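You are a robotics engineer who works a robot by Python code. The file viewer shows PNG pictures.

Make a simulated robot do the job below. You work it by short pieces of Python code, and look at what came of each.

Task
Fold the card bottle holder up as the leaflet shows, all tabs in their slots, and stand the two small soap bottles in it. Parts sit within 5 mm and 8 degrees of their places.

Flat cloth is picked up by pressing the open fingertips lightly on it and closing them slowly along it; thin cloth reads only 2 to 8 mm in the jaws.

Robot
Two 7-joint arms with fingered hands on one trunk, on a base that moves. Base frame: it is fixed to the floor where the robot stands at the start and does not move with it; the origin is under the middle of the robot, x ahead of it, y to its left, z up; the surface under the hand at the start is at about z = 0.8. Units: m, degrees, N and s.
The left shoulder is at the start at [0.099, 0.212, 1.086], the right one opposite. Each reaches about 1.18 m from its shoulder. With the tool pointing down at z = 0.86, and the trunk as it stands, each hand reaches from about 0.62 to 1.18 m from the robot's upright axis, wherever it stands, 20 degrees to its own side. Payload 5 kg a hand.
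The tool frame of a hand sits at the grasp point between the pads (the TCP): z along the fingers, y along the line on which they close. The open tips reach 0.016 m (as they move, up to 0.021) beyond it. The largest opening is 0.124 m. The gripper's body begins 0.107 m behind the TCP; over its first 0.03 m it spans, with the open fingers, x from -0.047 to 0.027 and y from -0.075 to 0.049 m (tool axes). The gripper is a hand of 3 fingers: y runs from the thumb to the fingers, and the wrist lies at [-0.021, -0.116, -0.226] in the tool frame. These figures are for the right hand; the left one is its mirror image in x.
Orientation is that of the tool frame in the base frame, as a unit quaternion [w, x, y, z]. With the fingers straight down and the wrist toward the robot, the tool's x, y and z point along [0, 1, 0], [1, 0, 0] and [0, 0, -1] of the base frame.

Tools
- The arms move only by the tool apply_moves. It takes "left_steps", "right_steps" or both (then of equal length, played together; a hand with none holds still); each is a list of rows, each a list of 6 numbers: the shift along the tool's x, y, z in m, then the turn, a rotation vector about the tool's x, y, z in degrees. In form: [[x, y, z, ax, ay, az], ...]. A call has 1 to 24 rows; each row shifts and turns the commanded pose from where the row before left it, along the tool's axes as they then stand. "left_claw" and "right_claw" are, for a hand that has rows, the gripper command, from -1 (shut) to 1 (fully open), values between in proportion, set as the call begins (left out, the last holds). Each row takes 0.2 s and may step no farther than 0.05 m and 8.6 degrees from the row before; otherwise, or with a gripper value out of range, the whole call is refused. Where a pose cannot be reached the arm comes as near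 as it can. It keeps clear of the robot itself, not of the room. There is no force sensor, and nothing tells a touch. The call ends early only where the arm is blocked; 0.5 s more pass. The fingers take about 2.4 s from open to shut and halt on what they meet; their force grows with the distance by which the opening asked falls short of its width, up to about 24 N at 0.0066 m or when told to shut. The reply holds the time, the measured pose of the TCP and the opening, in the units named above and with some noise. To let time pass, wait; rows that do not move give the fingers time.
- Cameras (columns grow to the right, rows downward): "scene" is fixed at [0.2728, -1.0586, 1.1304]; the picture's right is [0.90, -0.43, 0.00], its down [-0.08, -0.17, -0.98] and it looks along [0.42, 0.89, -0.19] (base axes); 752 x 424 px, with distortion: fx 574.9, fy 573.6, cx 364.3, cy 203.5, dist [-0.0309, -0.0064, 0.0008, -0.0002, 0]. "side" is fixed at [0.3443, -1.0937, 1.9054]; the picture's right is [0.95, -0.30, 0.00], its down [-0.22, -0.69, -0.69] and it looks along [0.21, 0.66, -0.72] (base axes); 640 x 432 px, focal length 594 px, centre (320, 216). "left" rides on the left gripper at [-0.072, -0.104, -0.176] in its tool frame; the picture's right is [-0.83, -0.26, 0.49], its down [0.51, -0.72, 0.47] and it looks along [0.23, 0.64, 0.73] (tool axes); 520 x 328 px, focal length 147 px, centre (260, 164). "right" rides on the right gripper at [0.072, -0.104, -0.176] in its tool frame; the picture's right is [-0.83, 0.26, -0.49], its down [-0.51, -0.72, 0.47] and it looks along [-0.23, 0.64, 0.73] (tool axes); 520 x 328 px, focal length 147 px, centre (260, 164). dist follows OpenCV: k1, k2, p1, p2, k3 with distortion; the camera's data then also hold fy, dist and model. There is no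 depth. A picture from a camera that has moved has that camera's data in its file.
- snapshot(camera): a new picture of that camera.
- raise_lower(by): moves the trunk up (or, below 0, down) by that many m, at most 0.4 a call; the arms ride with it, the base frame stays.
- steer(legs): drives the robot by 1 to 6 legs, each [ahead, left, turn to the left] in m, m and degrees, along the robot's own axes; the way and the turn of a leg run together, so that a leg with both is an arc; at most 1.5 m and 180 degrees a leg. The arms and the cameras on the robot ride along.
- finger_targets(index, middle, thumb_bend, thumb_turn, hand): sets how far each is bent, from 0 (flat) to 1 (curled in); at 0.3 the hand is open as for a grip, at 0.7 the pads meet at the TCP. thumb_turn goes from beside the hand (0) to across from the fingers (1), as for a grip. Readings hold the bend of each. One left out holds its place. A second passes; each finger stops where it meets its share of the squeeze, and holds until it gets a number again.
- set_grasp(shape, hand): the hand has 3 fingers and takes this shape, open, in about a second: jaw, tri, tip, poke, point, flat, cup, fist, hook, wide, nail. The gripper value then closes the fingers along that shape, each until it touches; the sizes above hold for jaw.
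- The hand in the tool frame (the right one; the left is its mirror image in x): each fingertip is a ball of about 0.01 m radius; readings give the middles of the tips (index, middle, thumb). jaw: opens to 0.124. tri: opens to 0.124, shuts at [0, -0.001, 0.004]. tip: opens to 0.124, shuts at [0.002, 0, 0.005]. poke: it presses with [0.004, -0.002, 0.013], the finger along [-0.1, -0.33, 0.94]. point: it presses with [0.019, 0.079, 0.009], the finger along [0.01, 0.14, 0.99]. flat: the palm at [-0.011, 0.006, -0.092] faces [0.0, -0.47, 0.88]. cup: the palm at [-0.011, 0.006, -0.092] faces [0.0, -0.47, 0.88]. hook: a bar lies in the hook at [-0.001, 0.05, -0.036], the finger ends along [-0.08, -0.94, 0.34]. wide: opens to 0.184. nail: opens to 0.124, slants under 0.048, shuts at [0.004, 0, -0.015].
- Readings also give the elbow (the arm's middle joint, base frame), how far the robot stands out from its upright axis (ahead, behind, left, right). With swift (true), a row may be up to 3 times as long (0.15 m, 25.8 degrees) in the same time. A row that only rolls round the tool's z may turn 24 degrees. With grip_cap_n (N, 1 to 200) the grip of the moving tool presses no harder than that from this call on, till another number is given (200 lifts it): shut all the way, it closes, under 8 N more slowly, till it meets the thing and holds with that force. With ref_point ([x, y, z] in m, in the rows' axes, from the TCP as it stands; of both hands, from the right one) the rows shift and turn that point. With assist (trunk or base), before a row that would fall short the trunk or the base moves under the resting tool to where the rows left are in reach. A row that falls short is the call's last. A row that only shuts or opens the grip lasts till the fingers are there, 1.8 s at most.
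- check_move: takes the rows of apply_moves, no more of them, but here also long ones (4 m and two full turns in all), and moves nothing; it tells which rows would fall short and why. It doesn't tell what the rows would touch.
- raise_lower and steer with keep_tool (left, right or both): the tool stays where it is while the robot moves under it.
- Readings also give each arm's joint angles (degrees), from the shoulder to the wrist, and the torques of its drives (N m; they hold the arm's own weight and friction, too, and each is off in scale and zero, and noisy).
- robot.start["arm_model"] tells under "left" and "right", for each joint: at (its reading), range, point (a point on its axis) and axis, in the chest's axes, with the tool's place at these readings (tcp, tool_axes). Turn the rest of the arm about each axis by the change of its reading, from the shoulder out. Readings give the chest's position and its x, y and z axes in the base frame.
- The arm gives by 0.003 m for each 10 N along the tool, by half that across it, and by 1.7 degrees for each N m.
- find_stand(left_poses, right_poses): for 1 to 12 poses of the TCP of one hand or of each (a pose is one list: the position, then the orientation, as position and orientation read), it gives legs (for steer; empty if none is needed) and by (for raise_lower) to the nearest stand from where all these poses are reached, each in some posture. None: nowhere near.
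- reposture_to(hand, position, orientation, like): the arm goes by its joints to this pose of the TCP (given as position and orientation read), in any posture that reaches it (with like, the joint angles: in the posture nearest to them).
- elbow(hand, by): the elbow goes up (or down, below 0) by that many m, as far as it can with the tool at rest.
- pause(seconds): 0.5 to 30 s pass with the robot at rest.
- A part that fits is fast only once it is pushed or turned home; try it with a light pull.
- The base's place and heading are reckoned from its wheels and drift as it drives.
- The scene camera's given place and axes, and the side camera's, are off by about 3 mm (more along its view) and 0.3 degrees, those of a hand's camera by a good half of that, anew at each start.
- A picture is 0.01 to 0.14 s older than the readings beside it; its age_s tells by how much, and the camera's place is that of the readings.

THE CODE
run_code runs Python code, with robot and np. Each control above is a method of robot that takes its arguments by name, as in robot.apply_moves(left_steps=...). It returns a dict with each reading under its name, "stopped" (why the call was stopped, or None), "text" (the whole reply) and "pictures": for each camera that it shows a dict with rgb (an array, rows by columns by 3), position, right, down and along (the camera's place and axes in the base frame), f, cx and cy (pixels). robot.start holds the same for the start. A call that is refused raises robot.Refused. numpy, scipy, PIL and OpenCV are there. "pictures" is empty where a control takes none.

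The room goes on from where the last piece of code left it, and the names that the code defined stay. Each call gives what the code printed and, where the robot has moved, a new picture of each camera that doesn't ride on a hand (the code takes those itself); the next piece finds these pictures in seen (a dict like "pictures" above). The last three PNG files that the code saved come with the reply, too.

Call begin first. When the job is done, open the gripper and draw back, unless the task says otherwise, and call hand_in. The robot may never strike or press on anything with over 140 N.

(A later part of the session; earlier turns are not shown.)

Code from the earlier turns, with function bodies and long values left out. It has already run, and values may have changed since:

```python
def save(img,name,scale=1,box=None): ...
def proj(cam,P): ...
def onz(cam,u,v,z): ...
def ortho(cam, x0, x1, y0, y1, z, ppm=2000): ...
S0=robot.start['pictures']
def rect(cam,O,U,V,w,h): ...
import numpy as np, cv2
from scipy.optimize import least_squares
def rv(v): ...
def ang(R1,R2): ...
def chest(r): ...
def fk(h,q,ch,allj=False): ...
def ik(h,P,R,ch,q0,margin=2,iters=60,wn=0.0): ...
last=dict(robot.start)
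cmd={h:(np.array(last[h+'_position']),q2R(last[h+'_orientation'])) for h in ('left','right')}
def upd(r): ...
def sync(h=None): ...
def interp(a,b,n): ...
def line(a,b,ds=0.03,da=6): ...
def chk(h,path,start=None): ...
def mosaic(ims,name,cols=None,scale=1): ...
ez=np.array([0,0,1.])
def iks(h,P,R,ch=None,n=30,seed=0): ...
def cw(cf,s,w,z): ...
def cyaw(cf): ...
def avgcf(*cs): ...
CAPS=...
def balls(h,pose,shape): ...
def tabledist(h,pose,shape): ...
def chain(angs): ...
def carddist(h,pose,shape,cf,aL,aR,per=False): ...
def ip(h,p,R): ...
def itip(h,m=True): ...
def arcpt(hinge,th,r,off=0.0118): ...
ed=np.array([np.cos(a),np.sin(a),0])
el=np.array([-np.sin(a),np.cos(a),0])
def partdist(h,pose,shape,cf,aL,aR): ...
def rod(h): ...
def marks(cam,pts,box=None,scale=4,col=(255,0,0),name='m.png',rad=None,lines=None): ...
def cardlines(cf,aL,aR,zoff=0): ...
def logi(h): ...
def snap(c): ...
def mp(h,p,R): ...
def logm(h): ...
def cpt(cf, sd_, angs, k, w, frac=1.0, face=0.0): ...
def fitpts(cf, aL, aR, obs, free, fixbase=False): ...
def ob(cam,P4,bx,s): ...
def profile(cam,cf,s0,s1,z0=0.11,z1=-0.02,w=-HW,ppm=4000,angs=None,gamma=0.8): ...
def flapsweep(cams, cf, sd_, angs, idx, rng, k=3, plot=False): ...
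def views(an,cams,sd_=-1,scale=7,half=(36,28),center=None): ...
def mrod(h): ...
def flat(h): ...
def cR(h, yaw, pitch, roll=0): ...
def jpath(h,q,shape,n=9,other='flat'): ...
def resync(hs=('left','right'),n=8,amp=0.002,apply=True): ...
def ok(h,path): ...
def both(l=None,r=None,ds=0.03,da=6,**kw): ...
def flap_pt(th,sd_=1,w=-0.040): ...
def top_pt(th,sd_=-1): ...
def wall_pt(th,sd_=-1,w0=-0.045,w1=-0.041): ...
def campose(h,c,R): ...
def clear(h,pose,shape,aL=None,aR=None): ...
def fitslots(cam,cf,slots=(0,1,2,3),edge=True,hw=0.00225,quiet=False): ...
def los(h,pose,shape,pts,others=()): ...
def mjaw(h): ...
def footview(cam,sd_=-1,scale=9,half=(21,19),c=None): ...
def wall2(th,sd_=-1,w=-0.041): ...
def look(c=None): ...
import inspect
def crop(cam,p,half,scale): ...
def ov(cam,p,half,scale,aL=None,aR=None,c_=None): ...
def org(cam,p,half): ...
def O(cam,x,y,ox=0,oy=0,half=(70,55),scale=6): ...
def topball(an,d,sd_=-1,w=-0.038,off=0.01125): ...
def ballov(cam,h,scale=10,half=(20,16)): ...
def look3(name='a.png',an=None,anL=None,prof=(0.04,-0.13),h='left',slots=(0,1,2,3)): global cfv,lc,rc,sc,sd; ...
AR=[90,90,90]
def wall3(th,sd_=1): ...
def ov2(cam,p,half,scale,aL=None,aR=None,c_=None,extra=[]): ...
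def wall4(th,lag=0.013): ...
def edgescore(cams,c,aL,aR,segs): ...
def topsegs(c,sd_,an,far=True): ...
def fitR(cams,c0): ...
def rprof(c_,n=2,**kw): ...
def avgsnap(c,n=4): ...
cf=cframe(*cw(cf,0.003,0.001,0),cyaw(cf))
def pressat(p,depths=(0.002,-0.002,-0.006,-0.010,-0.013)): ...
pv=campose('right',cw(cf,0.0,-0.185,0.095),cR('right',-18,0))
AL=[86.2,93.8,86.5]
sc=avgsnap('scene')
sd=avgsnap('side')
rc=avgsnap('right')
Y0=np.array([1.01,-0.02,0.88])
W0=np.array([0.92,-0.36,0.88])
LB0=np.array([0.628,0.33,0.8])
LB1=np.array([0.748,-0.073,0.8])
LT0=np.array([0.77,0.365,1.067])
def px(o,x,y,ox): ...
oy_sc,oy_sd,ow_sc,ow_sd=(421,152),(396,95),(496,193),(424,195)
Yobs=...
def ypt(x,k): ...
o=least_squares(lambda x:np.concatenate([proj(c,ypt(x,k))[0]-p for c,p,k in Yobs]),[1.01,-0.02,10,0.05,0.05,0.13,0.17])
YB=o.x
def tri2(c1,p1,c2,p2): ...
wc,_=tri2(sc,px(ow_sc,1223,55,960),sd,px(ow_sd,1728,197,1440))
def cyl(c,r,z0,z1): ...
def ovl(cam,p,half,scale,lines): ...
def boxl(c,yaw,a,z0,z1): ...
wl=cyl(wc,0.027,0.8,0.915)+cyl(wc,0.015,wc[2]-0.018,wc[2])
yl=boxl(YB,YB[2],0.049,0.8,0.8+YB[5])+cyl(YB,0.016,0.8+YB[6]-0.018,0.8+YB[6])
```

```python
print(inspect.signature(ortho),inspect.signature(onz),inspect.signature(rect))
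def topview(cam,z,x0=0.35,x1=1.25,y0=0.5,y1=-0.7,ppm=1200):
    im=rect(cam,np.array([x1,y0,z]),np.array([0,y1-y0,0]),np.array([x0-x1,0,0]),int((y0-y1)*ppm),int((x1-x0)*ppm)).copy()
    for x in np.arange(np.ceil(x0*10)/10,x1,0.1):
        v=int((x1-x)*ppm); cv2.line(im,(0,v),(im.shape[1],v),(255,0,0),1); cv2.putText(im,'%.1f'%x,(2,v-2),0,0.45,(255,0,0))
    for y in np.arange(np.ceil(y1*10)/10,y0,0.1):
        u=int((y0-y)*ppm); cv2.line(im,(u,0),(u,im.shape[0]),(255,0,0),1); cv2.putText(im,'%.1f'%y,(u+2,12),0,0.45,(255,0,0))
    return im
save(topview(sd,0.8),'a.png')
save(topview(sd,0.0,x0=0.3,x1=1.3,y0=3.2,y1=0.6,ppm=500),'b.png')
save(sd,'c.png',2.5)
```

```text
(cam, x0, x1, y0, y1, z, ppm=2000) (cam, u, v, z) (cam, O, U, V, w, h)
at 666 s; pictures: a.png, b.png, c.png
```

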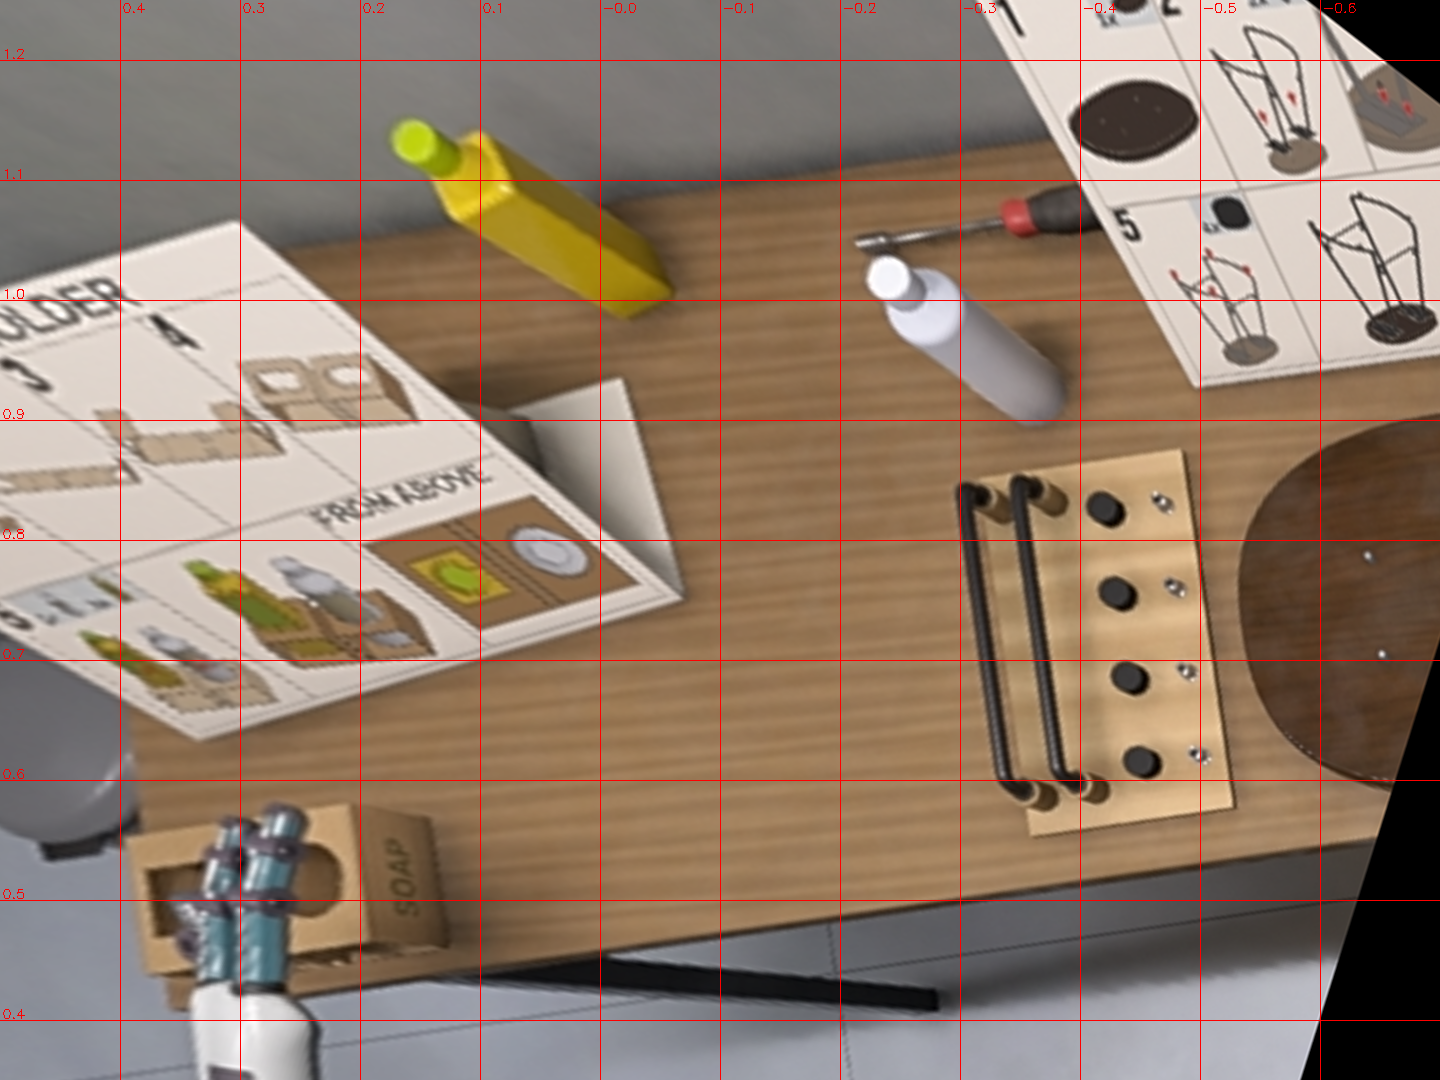

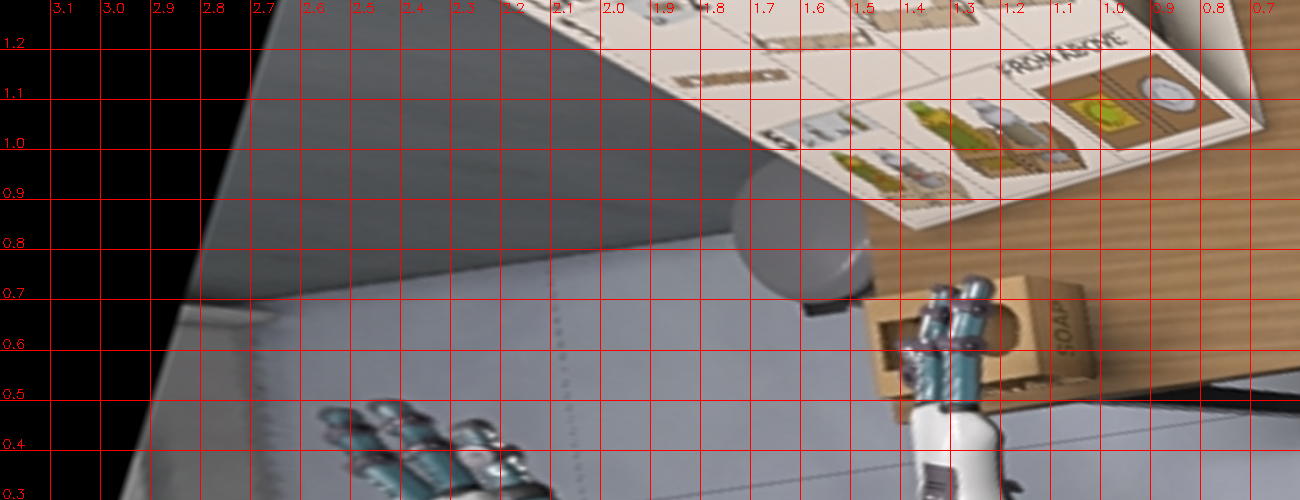

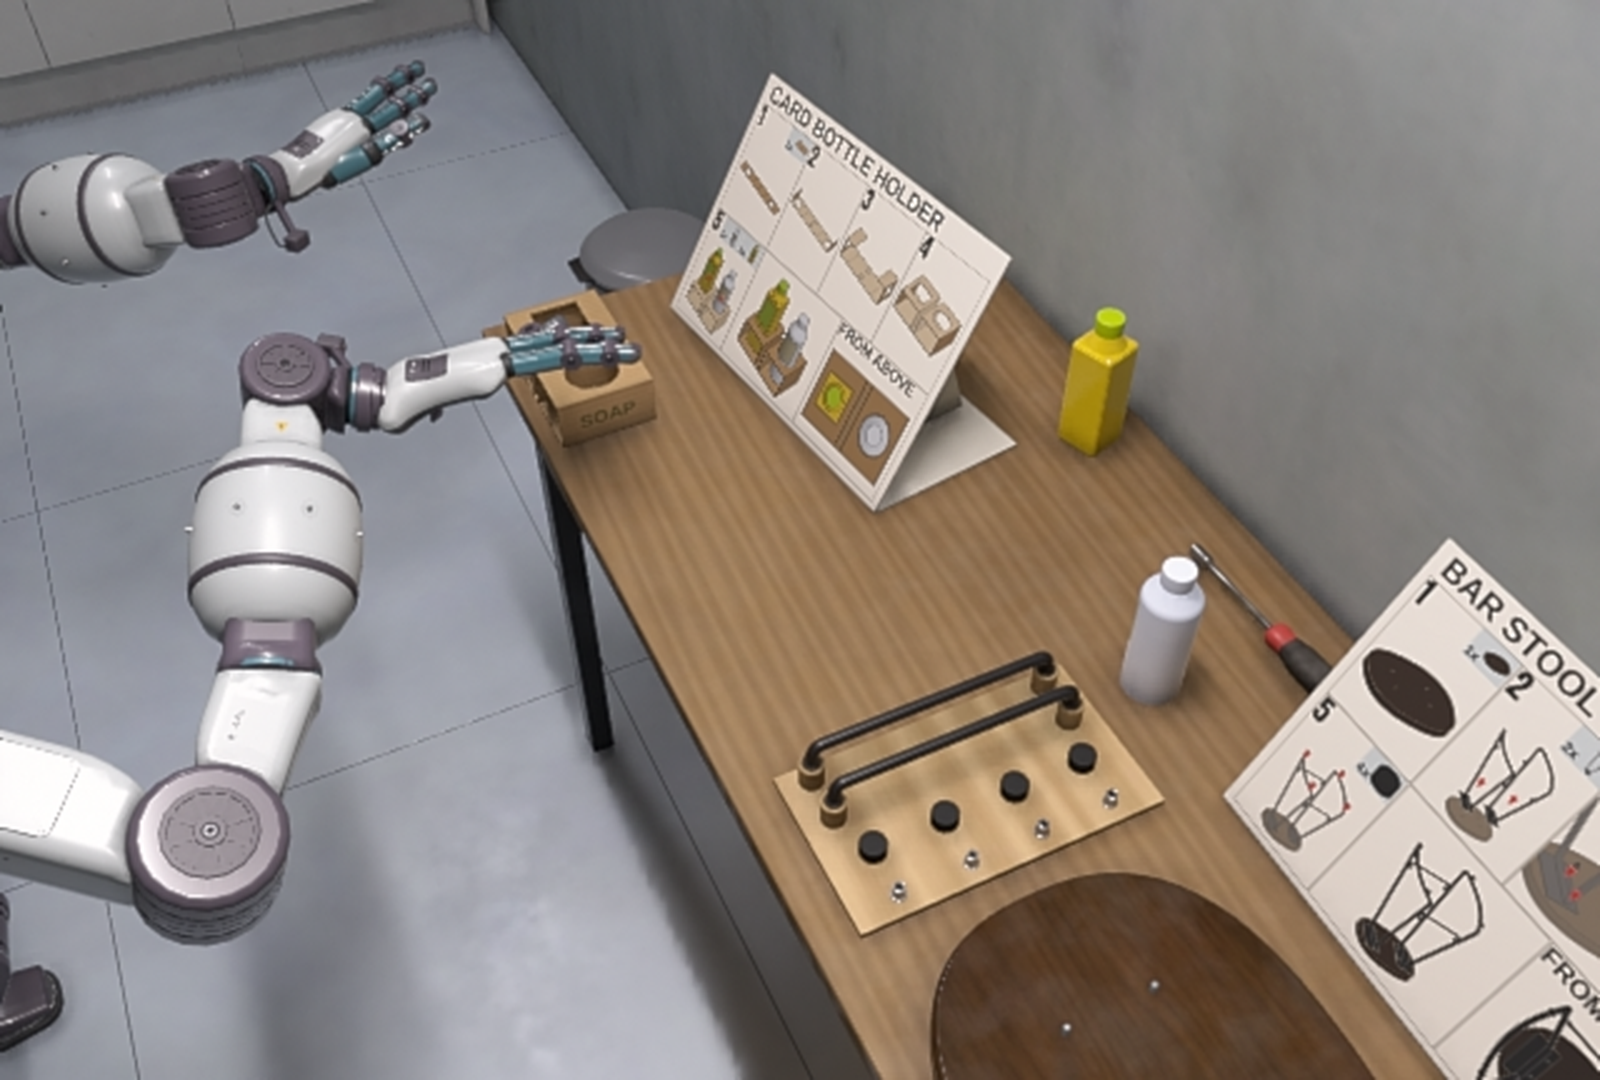

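```python
for c in CAPS['mjaw']: print(c)
print(CAPS['flat'][:4])
print(last['chest position'],last['chest axes'],last['robot x, y, heading'],last['trunk travel left (down, up)'],last['stands out'])
print(chest(last))
am=robot.start['arm_model']
for h in ('left','right'):
    print(h,[ (j['range']) for j in am[h]['joints']] if 'joints' in am[h] else am[h])
print(last['left_joint angles'],last['right_joint angles'])
print(S0.keys())
ims=[]
for k in ('left','right'):
    for p in (Y0,W0):
        try: ims.append(crop(S0[k],p,(30,30),8))
        except Exception as e: print(k,e)
mosaic(ims,'a.png',cols=4)
```

```text
('wrist', (-0.021, -0.116, -0.226), (-0.021, -0.075, -0.17), 0.043)
('j6', (-0.021, -0.149, -0.27), (-0.021, -0.149, -0.27), 0.062)
('palmA', (-0.022, -0.06, -0.15), (-0.02, 0.035, -0.103), 0.019)
('palmB', (0.008, -0.06, -0.145), (0.01, 0.03, -0.103), 0.019)
('cam', (0.072, -0.104, -0.176), (0.06, -0.14, -0.23), 0.018)
('middle', (-0.016, 0.045, -0.098), (-0.0152, 0.1315, -0.0242), 0.0105)
('i1', (0.01, 0.038, -0.097), (0.008, 0.035, -0.042), 0.012)
('i2', (0.008, 0.035, -0.042), (0.005, 0.0, -0.045), 0.012)
('th1', (0, -0.036, -0.118), (0, -0.05, -0.065), 0.018)
('th2', (0, -0.05, -0.065), (0, -0.072, 0.002), 0.012)
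[('wrist', (-0.021, -0.116, -0.226), (-0.021, -0.075, -0.17), 0.043), ('j6', (-0.021, -0.149, -0.27), (-0.021, -0.149, -0.27), 0.062), ('palmA', (-0.022, -0.06, -0.15), (-0.02, 0.035, -0.103), 0.019), ('palmB', (0.008, -0.06, -0.145), (0.01, 0.03, -0.103), 0.019)]
[-0.3521, 0.0216, 1.1009] [[0.8022, 0.1015, -0.5884], [-0.1254, 0.9921, 0.0001], [0.5837, 0.0737, 0.8086]] [-0.4355, 0.0112, 7.2] [-0.278, 0.286] [0.963, 0.297, 0.693, 0.532]
(array([-0.3521,  0.0216,  1.1009]), array([[ 0.8022, -0.1254,  0.5837],
       [ 0.1015,  0.9921,  0.0737],
       [-0.5884,  0.0001,  0.8086]]))
left {'at': [111.11, 46.79, -36.46, 122.82, 65.89, -114.93, 54.42], 'range': [[-66.0, 170.0], [-23.0, 147.0], [-147.0, 147.0], [2.0, 144.0], [-164.0, 164.0], [-115.0, 115.0], [-172.0, 172.0]], 'point': [[0.02, 0.1279, 0.0], [0.02, 0.2117, 0.0], [0.1117, 0.3163, 0.0354], [0.3297, 0.5458, 0.1505], [0.3159, 0.4557, 0.2643], [0.2408, 0.2344, 0.4529], [0.2934, 0.2344, 0.4369]], 'axis': [[0.0, -1.0, 0.0], [-0.3601, 0.0, 0.9329], [-0.6387, -0.7288, -0.2466], [0.7609, -0.5507, -0.3433], [0.25, 0.737, -0.628], [-0.2358, -0.5827, -0.7777], [-0.957, -0.0001, 0.2902]], 'slides': [False, False, False, False, False, False, False], 'tcp': [0.4673, 0.213, 0.3391], 'tool_axes': [[-0.0004, 1.0, -0.0011], [0.8077, 0.001, 0.5896], [0.5896, -0.0006, -0.8077]]}
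right {'at': [20.52, 75.28, 51.57, 102.2, 80.9, -89.95, 0.54], 'range': [[-66.0, 170.0], [-23.0, 147.0], [-147.0, 147.0], [2.0, 144.0], [-164.0, 164.0], [-115.0, 115.0], [-172.0, 172.0]], 'point': [[0.02, -0.128, 0.0], [0.02, -0.2117, 0.0], [0.0328, -0.3506, -0.0342], [0.074, -0.6816, -0.0805], [0.1205, -0.7157, 0.0534], [0.2078, -0.7127, 0.3407], [0.2604, -0.7127, 0.3248]], 'axis': [[0.0, -1.0, 0.0], [-0.9365, 0.0, -0.3506], [0.0891, -0.9672, -0.2379], [-0.9444, -0.1579, 0.2883], [0.2905, 0.0098, 0.9568], [0.0027, -1.0, 0.0095], [0.9571, -0.0002, -0.2896]], 'slides': [False, False, False, False, False, False, False], 'tcp': [0.4343, -0.6914, 0.227], 'tool_axes': [[0.0001, 1.0, -0.0004], [0.8073, 0.0002, 0.5901], [0.5901, -0.0004, -0.8073]]}
[68.9, 55.7, -31.6, 113.6, -7.9, -73.6, 69.7] [99.4, 33.2, -67.5, 112.0, -5.4, -92.5, 75.8]
dict_keys(['scene', 'right', 'left', 'side'])
at 666 s; pictures: a.png
```

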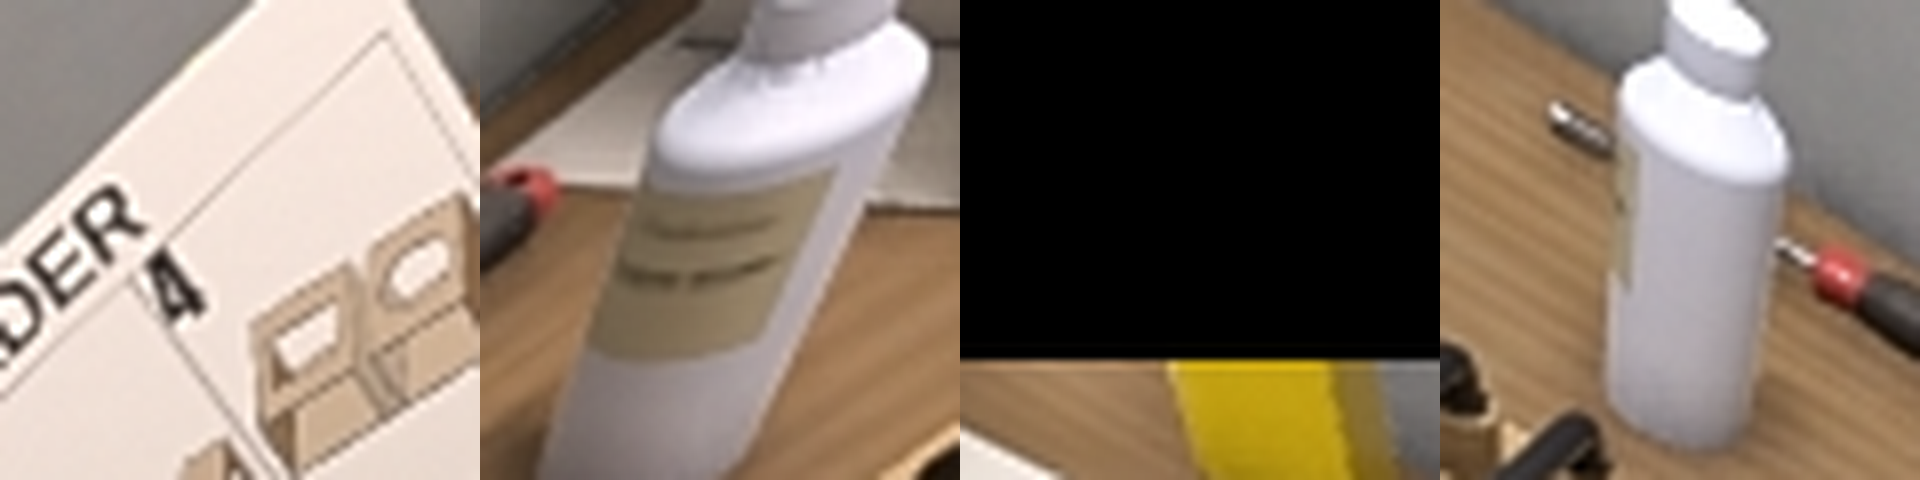

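```python
def unwrap(cam,c,r,z0=0.8,z1=0.925,a0=0,a1=360,ppd=4,ppm=2500):
    A=np.radians(np.arange(a0,a1,1/ppd)); Z=np.arange(z1,z0,-1/ppm)
    AA,ZZ=np.meshgrid(A,Z); P=np.stack([c[0]+r*np.cos(AA),c[1]+r*np.sin(AA),ZZ],-1).reshape(-1,3)
    uv=proj(cam,P).reshape(len(Z),len(A),2).astype(np.float32)
    im=cv2.remap(cam['rgb'],uv[...,0]-.5,uv[...,1]-.5,cv2.INTER_CUBIC)
    vis=((cam['position']-P)[:,:2]*np.stack([np.cos(AA),np.sin(AA)],-1).reshape(-1,2)).sum(1).reshape(AA.shape)>0
    im[~vis]=0
    for a in range(a0,a1,10):
        u=int((a-a0)*ppd); cv2.line(im,(u,0),(u,8),(255,0,0),1)
        if a%30==0: cv2.putText(im,str(a),(u-10,22),0,0.45,(255,0,0))
    return im
WB=np.array([0.922,-0.361,0.8]); 
# silhouettes for centring
ims=[unwrap(c,WB,0.0275) for c in (S0['left'],S0['right'],sc)]
save(np.vstack(ims),'a.png')
wl=cyl(WB,0.0275,0.8,0.918)+cyl(WB,0.015,0.939,0.957)
mosaic([ovl(S0['left'],W0,(45,45),7,wl),ovl(S0['right'],W0,(45,45),7,wl)],'b.png',cols=2)
print(S0['left']['position'],S0['right']['position'])
```

```text
[0.5551 0.1399 1.2723] [ 0.4647 -0.62    1.2017]
at 666 s; pictures: a.png, b.png
```

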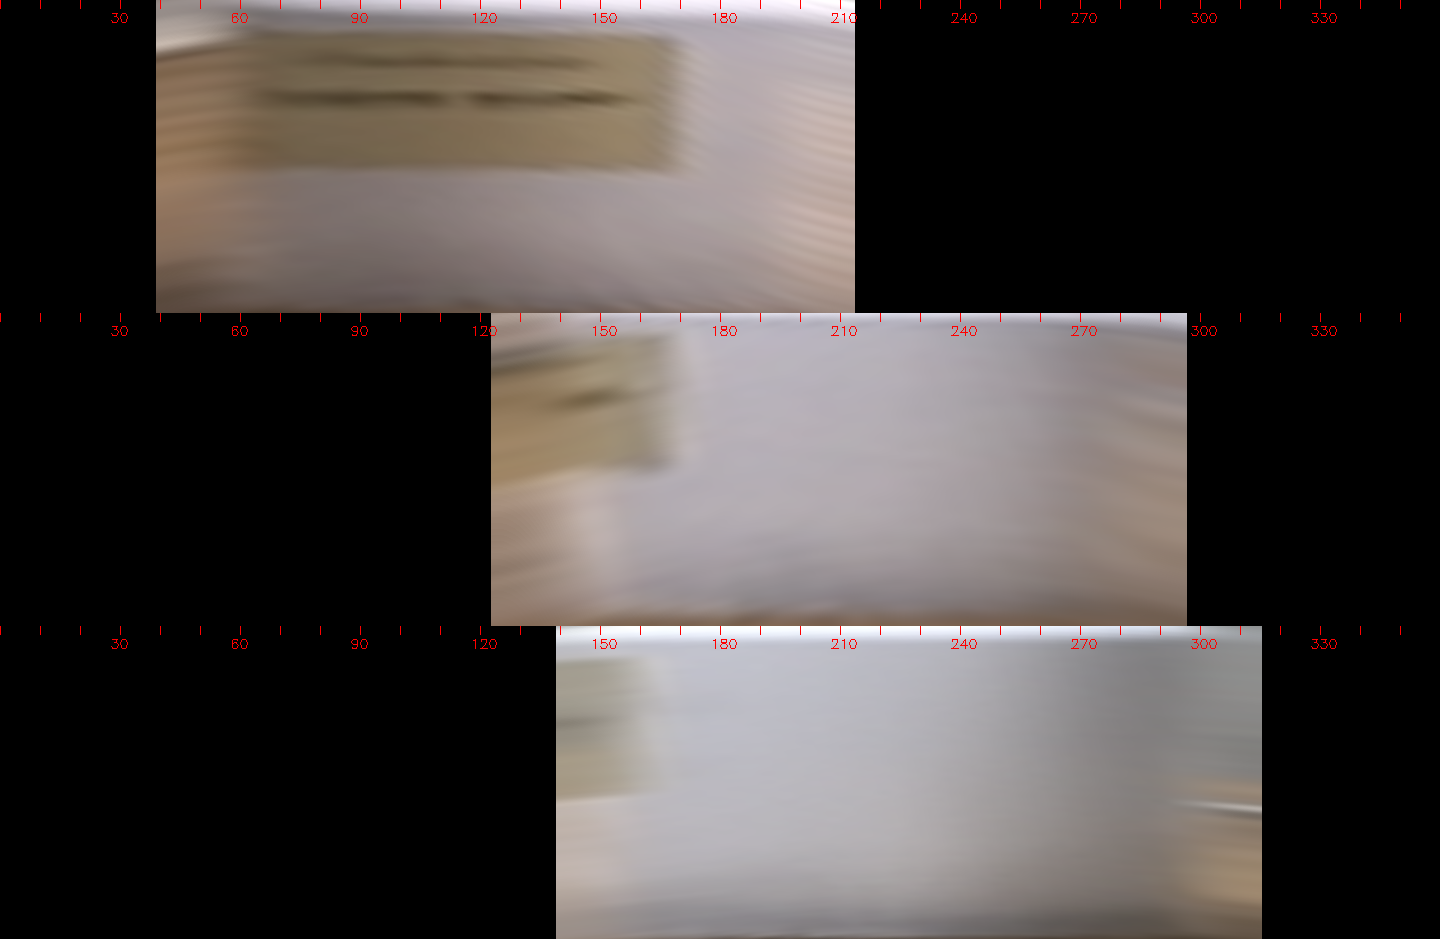

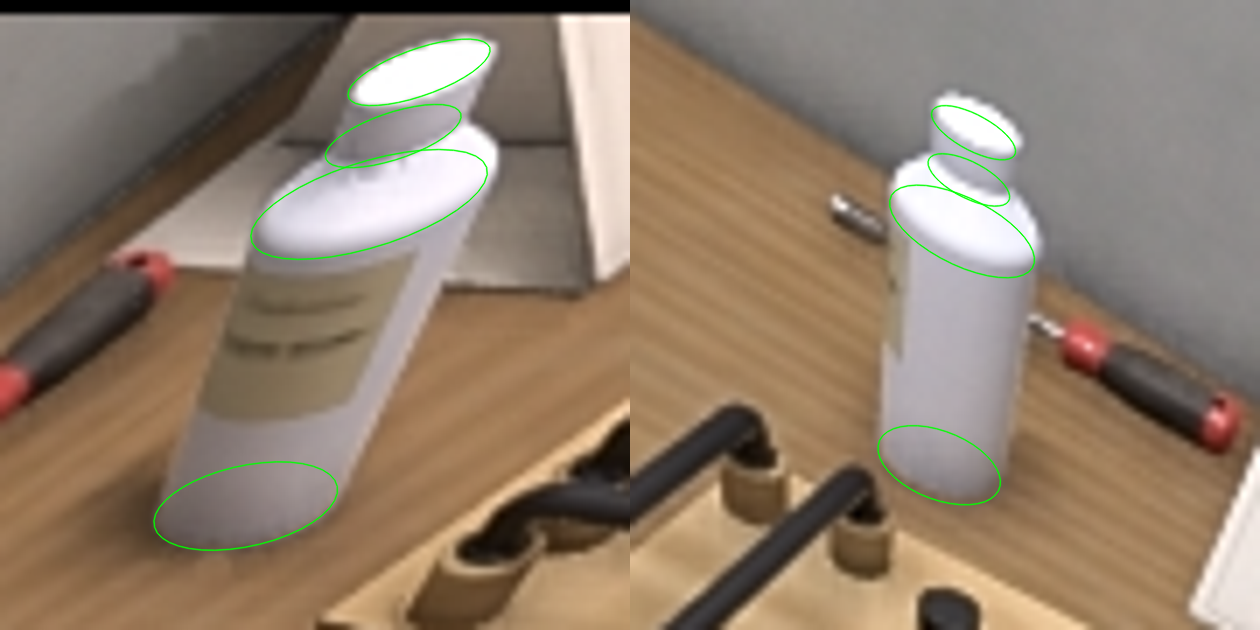

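```python
def Raz(az,tilt=0,side=0):
    # tool z down, y at azimuth az; tilt: about tool x (+ = fingers point toward y azimuth), side: about y (approach leans toward azimuth az-90 for +)
    a=np.radians(az); y=np.array([np.cos(a),np.sin(a),0]); z=-ez; x=np.cross(y,z); R=np.c_[x,y,z]
    return R@rv([-tilt,0,0])@rv([0,-side,0])
print(np.round(Raz(118,0,40),2))
def chest_at(bx,by,hd,dz=0):
    Rz=rv([0,0,hd]); return (np.array([bx,by,0])+Rz@np.array([0.0836,0,1.0995+dz]),Rz@np.array([[0.8074,0,-0.59],[0,1,0],[0.59,0,0.8074]]).T)
def jawcaps(op):
    t=op/2+0.01; f=(0.124-op)/0.124
    base=[c for c in CAPS['mjaw'] if c[0] in('wrist','j6','palmA','palmB','cam')]
    pip=(0.080-0.040*f,-0.052+0.008*f)
    out=base+[('i1',(0.01,0.04,-0.097),(0.009,pip[0],pip[1]),0.013),('i2',(0.009,pip[0],pip[1]),(0.009,t,0.004),0.011),('m1',(-0.016,0.045,-0.098),(-0.016,pip[0],pip[1]),0.013),('m2',(-0.016,pip[0],pip[1]),(-0.016,t,0.005),0.011),
      ('th1',(0,-0.036,-0.118),(0,-0.055+0.02*f,-0.065),0.018),('th2',(0,-0.055+0.02*f,-0.065),(0,-t,0.002),0.012)]
    return out
for op in (124,90,80,55): CAPS['jaw%d'%op]=jawcaps(op/1000)
def quad_d(P,O,U,V):
    d=P-O; M=np.c_[U,V]; uv=np.clip(np.linalg.lstsq(M,d.T,rcond=None)[0].T,0,1); return np.linalg.norm(d-uv@M.T,axis=1)
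def box_d(P,c,yaw,half):
    q=np.abs((P-c)@rv([0,0,yaw]))-half; return np.linalg.norm(np.maximum(q,0),axis=1)+np.minimum(q.max(1),0)
OBS={'wall':lambda P:-(P-np.array([1.085,-0.02,0]))@ed,
 'leaf':lambda P:quad_d(P,LB0,LB1-LB0,LT0-LB0),
 'strut':lambda P:quad_d(P,np.array([0.81,0.385,0.8]),np.array([0.12,-0.405,0]),np.array([-0.07,-0.02,0.20])),
 'leaf2':lambda P:quad_d(P,np.array([0.927,-0.495,0.8]),np.array([0.06,-0.42,0]),np.array([0.15,0.02,0.27])),
 'tray':lambda P:box_d(P,np.array([0.715,-0.42,0.83]),7.8,np.array([0.155,0.09,0.035])),
 'table':lambda P:box_d(P,np.array([0.4075,0.358,0.786])+ed*0.31-el*0.8,7.8,np.array([0.31,0.8,0.014])),
 'holder':lambda P:box_d(P,cw(cf,0,0,0.026),cyaw(cf),np.array([0.055,0.092,0.029])),
 'white':lambda P:box_d(P,WB+0.079*ez,0,np.array([0.028,0.028,0.079])),
 'yellow':lambda P:box_d(P,np.array([YB[0],YB[1],0.883]),YB[2],np.array([0.026,0.026,0.083]))}
def envd(h,pose,shape,q=None,ch=None,skip=(),top=3):
    A,r,n=balls(h,pose,shape); n=list(n)
    if q is not None:
        pts=fk(h,np.array(q),ch,True)[2]
        fa=[pts[4]+(pts[5]-pts[4])*t for t in np.linspace(0,0.85,8)]; ua=[pts[2]+(pts[3]-pts[2])*t for t in np.linspace(0.2,1,5)]
        A=np.vstack([A,fa,ua]); r=np.r_[r,[0.06,0.06,0.07,0.08,0.085,0.08,0.06,0.05],[0.07]*4+[0.08]]; n+=['fore']*8+['upper']*5
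    out=[]
    for k,f in OBS.items():
        if k in skip: continue
        d=f(A)-r; i=d.argmin(); out.append((int(round(d[i]*1000)),k,n[i]))
    return sorted(out)[:top]
print(type(iks('right',np.array([0.922,-0.361,0.905]),Raz(0),chest_at(-0.1,0,0),n=3)))
r_=iks('right',np.array([0.922,-0.361,0.905]),Raz(0),chest_at(-0.1,0,0),n=3); print(r_)
print(ik('right',np.array([0.922,-0.361,0.905]),Raz(0),chest_at(-0.1,0,0),np.array([60,50,0,70,70,-70,20.])))
```

```text
[[-0.68 -0.47  0.57]
 [-0.36  0.88  0.3 ]
 [-0.64  0.   -0.77]]
<class 'numpy.ndarray'>
[[103.9673  -4.0477  32.7855  62.0971 160.8026  87.1657 153.5778   3.1974   0.4544  -0.1974   0.935 ]]
(array([104.7373,  31.349 , -35.3146,  62.1417,  42.5726, -79.1266,  11.3513]), 7.473617842549012e-05)
at 666 s; pictures: none, as the robot has not moved
```

```python
RNG=np.array(am['right']['range'])
def solve(h,pose,ch,seeds=None):
    best=None
    for q0 in seeds or ([70,50,-10,80,70,-80,20],[60,70,20,80,100,-70,0],[90,35,-40,90,40,-70,60],[70,60,0,70,120,-40,-40]):
        q,e=ik(h,pose[0],pose[1],ch,np.array(q0,float))
        if e<1e-3:
            m=np.minimum(q-RNG[:,0],RNG[:,1]-q).min()
            if best is None or m>best[1]: best=(q,m)
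    return best
def report(h,pose,ch,shape,skip=()):
    b=solve(h,pose,ch)
    if b is None: return 'none'
    return (np.round(b[0]).astype(int).tolist(),int(b[1]),envd(h,pose,shape,b[0],ch,skip))
HR=cw(cf,-0.047,0,0); HL=cw(cf,0.050,0,0)
for bx,by,hd,dz in ((-0.10,-0.05,0,0.0),(-0.10,-0.05,0,0.12)):
  ch=chest_at(bx,by,hd,dz); print('base',bx,by,hd,dz)
  for h in ('right','left'):
    for al in (-70,-45,-20):
        print(h,al,'pick',report(h,(WB+0.105*ez,Raz(al)),ch,'jaw90',('white',)))
        print('       place',report(h,(HR+0.105*ez,Raz(al+77)),ch,'jaw80',('white',)),report(h,(HR+0.18*ez,Raz(al+77)),ch,'jaw80',('white',))[:2])
```

```text
base -0.1 -0.05 0 0.0
right -70 pick ([114, 19, -50, 50, 18, -105, 80], 9, [(48, 'tray', 'th2'), (68, 'leaf2', 'i1'), (89, 'table', 'm2')])
       place ([115, 6, -74, 113, 46, -109, 85], 6, [(34, 'holder', 'm2'), (92, 'table', 'm2'), (96, 'tray', 'upper')]) ([122, 5, -71, 111, 54, -110, 86], 4)
right -45 pick ([111, 26, -50, 62, 26, -95, 62], 19, [(33, 'tray', 'th2'), (66, 'leaf2', 'm1'), (89, 'table', 'm2')])
       place ([105, 8, -64, 115, 44, -101, 55], 14, [(34, 'holder', 'm2'), (51, 'tray', 'upper'), (55, 'table', 'upper')]) ([113, 7, -62, 113, 52, -102, 57], 12)
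right -20 pick ([111, 32, -53, 66, 39, -83, 42], 32, [(27, 'tray', 'th2'), (76, 'leaf2', 'm1'), (89, 'table', 'm2')])
       place ([105, 11, -62, 113, 57, -87, 31], 27, [(34, 'holder', 'm2'), (43, 'tray', 'upper'), (60, 'table', 'upper')]) ([112, 10, -60, 111, 64, -89, 33], 25)
left -70 pick none
       place ([6, 130, 28, 139, 64, -55, 96], 5, [(34, 'holder', 'm2'), (92, 'table', 'm2'), (132, 'leaf', 'm2')]) ([15, 131, 29, 136, 77, -55, 86], 7)
left -45 pick none
       place ([1, 137, 34, 137, 71, -70, 120], 6, [(34, 'holder', 'm2'), (92, 'table', 'm2'), (134, 'leaf', 'i2')]) ([11, 138, 34, 135, 82, -69, 111], 8)
left -20 pick none
       place ([144, 52, -103, 133, 72, -110, 133], 4, [(34, 'holder', 'm2'), (92, 'table', 'm2'), (139, 'leaf', 'i2')]) ([155, 51, -105, 131, 81, -110, 130], 5)
base -0.1 -0.05 0 0.12
right -70 pick ([106, 18, -50, 49, 15, -99, 84], 16, [(48, 'tray', 'th2'), (68, 'leaf2', 'i1'), (89, 'table', 'm2')])
       place ([93, 4, -70, 113, 23, -110, 73], 4, [(34, 'holder', 'm2'), (92, 'table', 'm2'), (110, 'tray', 'upper')]) ([109, 6, -75, 113, 40, -109, 84], 6)
right -45 pick ([103, 26, -51, 61, 23, -88, 66], 26, [(33, 'tray', 'th2'), (66, 'leaf2', 'm1'), (89, 'table', 'm2')])
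       place ([93, 10, -69, 114, 32, -94, 52], 20, [(34, 'holder', 'm2'), (92, 'table', 'm2'), (96, 'tray', 'upper')]) ([100, 8, -65, 115, 39, -99, 54], 16)
right -20 pick ([102, 31, -51, 65, 34, -75, 44], 39, [(27, 'tray', 'th2'), (76, 'leaf2', 'm1'), (89, 'table', 'm2')])
       place ([92, 12, -65, 112, 46, -83, 26], 31, [(34, 'holder', 'm2'), (92, 'table', 'm2'), (94, 'tray', 'upper')]) ([101, 12, -64, 113, 53, -85, 30], 29)
left -70 pick none
       place ([75, 59, -44, 138, 38, -93, 67], 5, [(34, 'holder', 'm2'), (92, 'table', 'm2'), (132, 'leaf', 'm2')]) ([83, 58, -41, 139, 47, -100, 66], 5)
left -45 pick none
       place ([82, 53, -52, 137, 34, -113, 90], 2, [(34, 'holder', 'm2'), (92, 'table', 'm2'), (134, 'leaf', 'i2')]) ([-5, 137, 34, 138, 64, -71, 124], 6)
left -20 pick none
       place ([124, 52, -99, 132, 57, -110, 135], 4, [(34, 'holder', 'm2'), (92, 'table', 'm2'), (139, 'leaf', 'i2')]) ([136, 52, -100, 133, 66, -111, 134], 4)
at 666 s; pictures: none, as the robot has not moved
```

```python
Yg=np.array([YB[0],YB[1],0.912])
rows=[]
for bx,by,hd in ((-0.10,-0.05,0),(-0.03,-0.05,0),(0,-0.25,15),(0,0.15,0),(0,0.3,-10),(0.03,-0.45,25)):
  ch=chest_at(bx,by,hd,0.12)
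  for h in ('right','left'):
    for nm,R_ in [('B%d'%sd_,Raz(118.3,0,sd_)) for sd_ in (20,35,50,65)]+[('A%d'%sd_,Raz(298.3,0,-sd_)) for sd_ in (-8,0,8)]:
        b=solve(h,(Yg,R_),ch)
        if b is None: continue
        e=envd(h,(Yg,R_),'jaw80',b[0],ch,('yellow','white'),top=2)
        rows.append((e[0][0],(bx,by,hd),h,nm,np.round(b[0]).astype(int).tolist(),int(b[1]),e))
for r in sorted(rows,key=lambda r:-min(r[0],30)-0.3*min(r[5],30))[:30]: print(r[1:])
```

```text
((-0.03, -0.05, 0), 'right', 'B50', [106, 16, -59, 47, 108, -58, -125], 38, [(34, 'strut', 'palmB'), (39, 'wall', 'th2')])
((0, -0.25, 15), 'right', 'B35', [107, 19, -58, 51, 95, -61, -98], 42, [(40, 'wall', 'th2'), (55, 'strut', 'palmB')])
((0, -0.25, 15), 'right', 'B50', [105, 27, -66, 63, 101, -42, -104], 50, [(34, 'strut', 'palmB'), (39, 'wall', 'th2')])
((0, 0.15, 0), 'right', 'B35', [107, 24, -50, 41, 101, -80, -122], 34, [(40, 'wall', 'th2'), (55, 'strut', 'palmB')])
((0, 0.15, 0), 'right', 'B50', [100, 30, -50, 54, 109, -68, -131], 41, [(34, 'strut', 'palmB'), (39, 'wall', 'th2')])
((0.03, -0.45, 25), 'right', 'B35', [109, 16, -60, 47, 89, -55, -89], 38, [(40, 'wall', 'th2'), (55, 'strut', 'palmB')])
((0.03, -0.45, 25), 'right', 'B50', [108, 24, -73, 60, 93, -34, -89], 47, [(34, 'strut', 'palmB'), (39, 'wall', 'th2')])
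((-0.03, -0.05, 0), 'right', 'B35', [110, 4, -40, 28, 85, -76, -120], 25, [(40, 'wall', 'th2'), (55, 'strut', 'palmB')])
((0, 0.3, -10), 'right', 'B50', [113, 11, -33, 12, 94, -86, -155], 9, [(34, 'strut', 'palmB'), (39, 'wall', 'th2')])
((0.03, -0.45, 25), 'left', 'B35', [110, -18, -42, 20, -14, -88, 136], 5, [(40, 'wall', 'th2'), (44, 'strut', 'palmA')])
((0, -0.25, 15), 'right', 'B20', [112, 5, -38, 26, 77, -80, -101], 23, [(24, 'wall', 'j6'), (74, 'leaf', 'palmB')])
((-0.03, -0.05, 0), 'right', 'B65', [92, 13, -35, 55, 94, -57, -136], 36, [(19, 'strut', 'palmB'), (39, 'wall', 'th2')])
((0, 0.15, 0), 'right', 'B65', [86, 22, -17, 59, 91, -73, -141], 31, [(19, 'strut', 'palmB'), (39, 'wall', 'th2')])
((0.03, -0.45, 25), 'right', 'B65', [95, 24, -55, 68, 76, -28, -96], 46, [(19, 'strut', 'palmB'), (39, 'wall', 'th2')])
((0.03, -0.45, 25), 'left', 'B50', [99, -13, -41, 39, -28, -88, 144], 10, [(24, 'strut', 'palmA'), (39, 'wall', 'th2')])
((0, -0.25, 15), 'left', 'B50', [102, -16, -48, 33, 158, 97, -26], 5, [(24, 'strut', 'palmA'), (39, 'wall', 'th2')])
((0, -0.25, 15), 'right', 'B65', [89, 24, -43, 70, 87, -41, -115], 46, [(16, 'tray', 'upper'), (19, 'strut', 'palmB')])
((-0.1, -0.05, 0), 'right', 'B65', [105, 2, -26, 22, 93, -62, -155], 17, [(19, 'strut', 'palmB'), (39, 'wall', 'th2')])
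((0, 0.3, -10), 'right', 'B65', [100, 15, -19, 31, 93, -83, -158], 13, [(19, 'strut', 'palmB'), (39, 'wall', 'th2')])
((0.03, -0.45, 25), 'left', 'B65', [96, -9, -53, 44, 151, 86, -20], 13, [(10, 'strut', 'palmA'), (39, 'wall', 'th2')])
((0, -0.25, 15), 'left', 'B65', [96, -15, -48, 37, 144, 94, -16], 7, [(10, 'strut', 'palmA'), (39, 'wall', 'th2')])
((-0.03, -0.05, 0), 'right', 'A8', [111, -8, -52, 33, 10, -92, 94], 15, [(3, 'leaf', 'fore'), (32, 'wall', 'i1')])
((0, 0.3, -10), 'right', 'A8', [105, 12, -50, 53, 16, -88, 80], 26, [(-3, 'leaf', 'fore'), (32, 'wall', 'i1')])
((0, -0.25, 15), 'right', 'A8', [110, -5, -49, 33, 8, -99, 103], 15, [(-5, 'leaf', 'fore'), (32, 'wall', 'i1')])
((0, 0.15, 0), 'right', 'A8', [102, 15, -49, 62, 14, -99, 89], 16, [(-10, 'leaf', 'fore'), (26, 'strut', 'fore')])
((0, -0.25, 15), 'left', 'A8', [115, -1, -50, 22, 78, -69, -66], 20, [(-12, 'leaf', 'fore'), (26, 'wall', 'm1')])
((0, 0.3, -10), 'left', 'A8', [118, -12, -61, 13, 72, -54, -36], 11, [(-11, 'leaf', 'fore'), (26, 'wall', 'm1')])
((0, 0.3, -10), 'right', 'A0', [109, 7, -54, 43, 17, -90, 76], 24, [(-15, 'leaf', 'fore'), (21, 'wall', 'cam')])
((0, 0.3, -10), 'right', 'A-8', [114, 1, -57, 28, 18, -90, 70], 23, [(-16, 'leaf', 'fore'), (-1, 'wall', 'cam')])
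((-0.03, -0.05, 0), 'left', 'A0', [116, 5, -57, 24, 85, -68, -52], 21, [(-20, 'leaf', 'fore'), (19, 'wall', 'm1')])
at 666 s; pictures: none, as the robot has not moved
```

```python
def robf():
    x,y,hd=last['robot x, y, heading']; return np.array([x,y,0]),rv([0,0,hd]),hd
B,Rb,hd=robf()
pr=(B+Rb@np.array([0.62,-0.32,1.08]),Raz(hd+5)); 
pl=(B+Rb@np.array([0.50,0.50,1.02]),Raz(hd+15,25))
ch=chest(last)
for h,p in (('right',pr),('left',pl)):
    print(h,np.round(cmd[h][0],3),np.round(p[0],3),ang(cmd[h][1],p[1]),report(h,p,ch,'jaw124'))
    print([envd(h,x,'flat',top=1)[0] for x in interp(cmd[h],p,6)])
    chk(h,line(cmd[h],p))
```

```text
right [0.444 0.027 0.909] [ 0.22  -0.229  1.08 ] 45.35603277137669 ([31, 120, 21, 126, 97, -55, 46], 17, [(325, 'table', 'm2'), (342, 'tray', 'm2'), (420, 'holder', 'i2')])
[(178, 'holder', 'th2'), (225, 'holder', 'th2'), (253, 'table', 'middle'), (273, 'table', 'middle'), (295, 'table', 'middle'), (322, 'table', 'middle')]
every row is in reach
right fingertips at the last pose, as now bent (base frame): [[0.331, -0.187, 1.112], [0.35, -0.214, 1.106], [0.275, -0.162, 1.14]]
left [0.35  0.569 0.889] [-0.002  0.57   1.02 ] 23.62119884001931 none
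[(254, 'table', 'th1'), (300, 'table', 'th2'), (341, 'table', 'th2'), (387, 'table', 'th2'), (436, 'table', 'th2'), (481, 'table', 'index')]
left hand would fall short: row 12, 13 (row 12: joint 4 at its end (1 is at the shoulder); short by 0.031 m and 2.0 degrees; the last pose is in reach with the trunk moved by -0.1 m; with assist the robot looks for a place from which the rows are in reach)
left fingertips at the last pose, as now bent (base frame): [[0.089, 0.591, 1.089], [0.093, 0.626, 1.097], [0.052, 0.538, 1.102]]
at 666 s; pictures: scene, side
```

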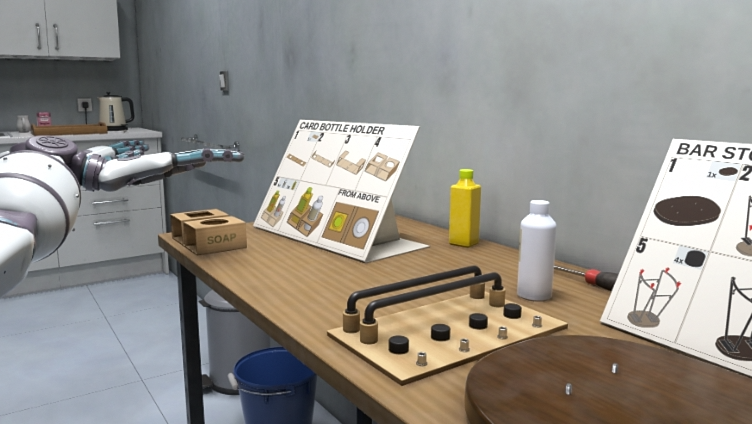

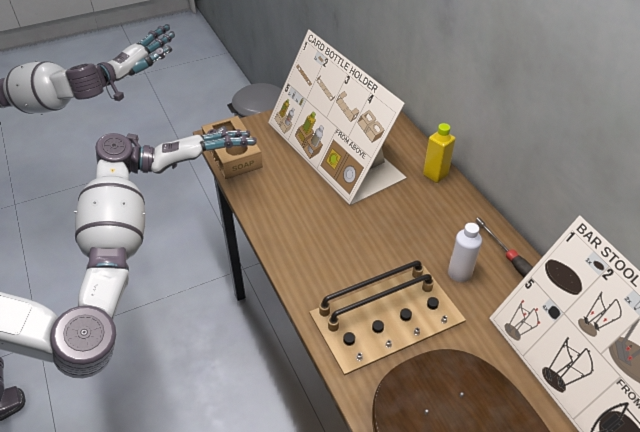

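```python
pr=(B+Rb@np.array([0.72,-0.32,1.03]),Raz(hd+5)); pl=(B+Rb@np.array([0.62,0.56,0.97]),Raz(hd+20,5))
both(l=pl,r=pr,quiet=True)
upd(robot.set_grasp(shape='jaw',hand='right')); upd(robot.set_grasp(shape='jaw',hand='left'))
r=upd(robot.raise_lower(by=0.12)); sync()
print(last['left_joint angles'],last['right_joint angles'],last['chest position'],np.round(cmd['left'][0],3),np.round(cmd['right'][0],3),last['robot x, y, heading'])
```

```text
[54.1, 104.4, -20.5, 119.0, 71.5, -58.6, 53.3] [92.2, 52.9, -29.4, 112.9, 61.6, -101.6, 33.1] [-0.3734, 0.0171, 1.2125] [0.11  0.645 1.087] [ 0.317 -0.215  1.152] [-0.4355, 0.0112, 7.2]
at 673 s; pictures: scene, side
```

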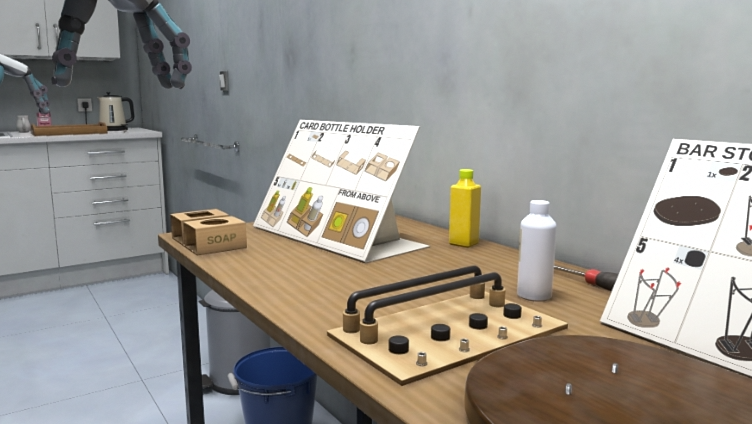

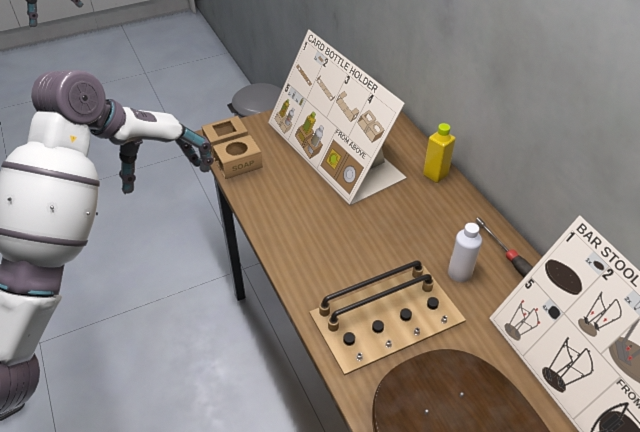

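```python
r=upd(robot.steer(legs=[[0,0,-7.2],[0.355,-0.06,0]])); print(r['stopped']); sync()
print(last['robot x, y, heading'],last['chest position'],last['chest axes'],np.round(cmd['left'][0],3),np.round(cmd['right'][0],3))
sc=avgsnap('scene',2); sd=avgsnap('side',2); rc=avgsnap('right',2); lc=avgsnap('left',2)
wl=cyl(WB,0.0275,0.8,0.918)+cyl(WB,0.015,0.939,0.957)
allines=wl+yl+cardlines(cf,AL,AR)
save(marks(rc,None,None,3,name=None,lines=allines),'a.png'); save(marks(lc,None,None,3,name=None,lines=allines),'b.png')
```

```text
None
[-0.074, -0.0437, 0.1] [-0.0117, -0.051, 1.2123] [[0.8668, 0.0029, -0.4986], [-0.0032, 1.0, 0.0002], [0.4986, 0.0015, 0.8668]] [0.544 0.514 1.09 ] [ 0.646 -0.365  1.151]
at 680 s; pictures: scene, side, a.png, b.png
```

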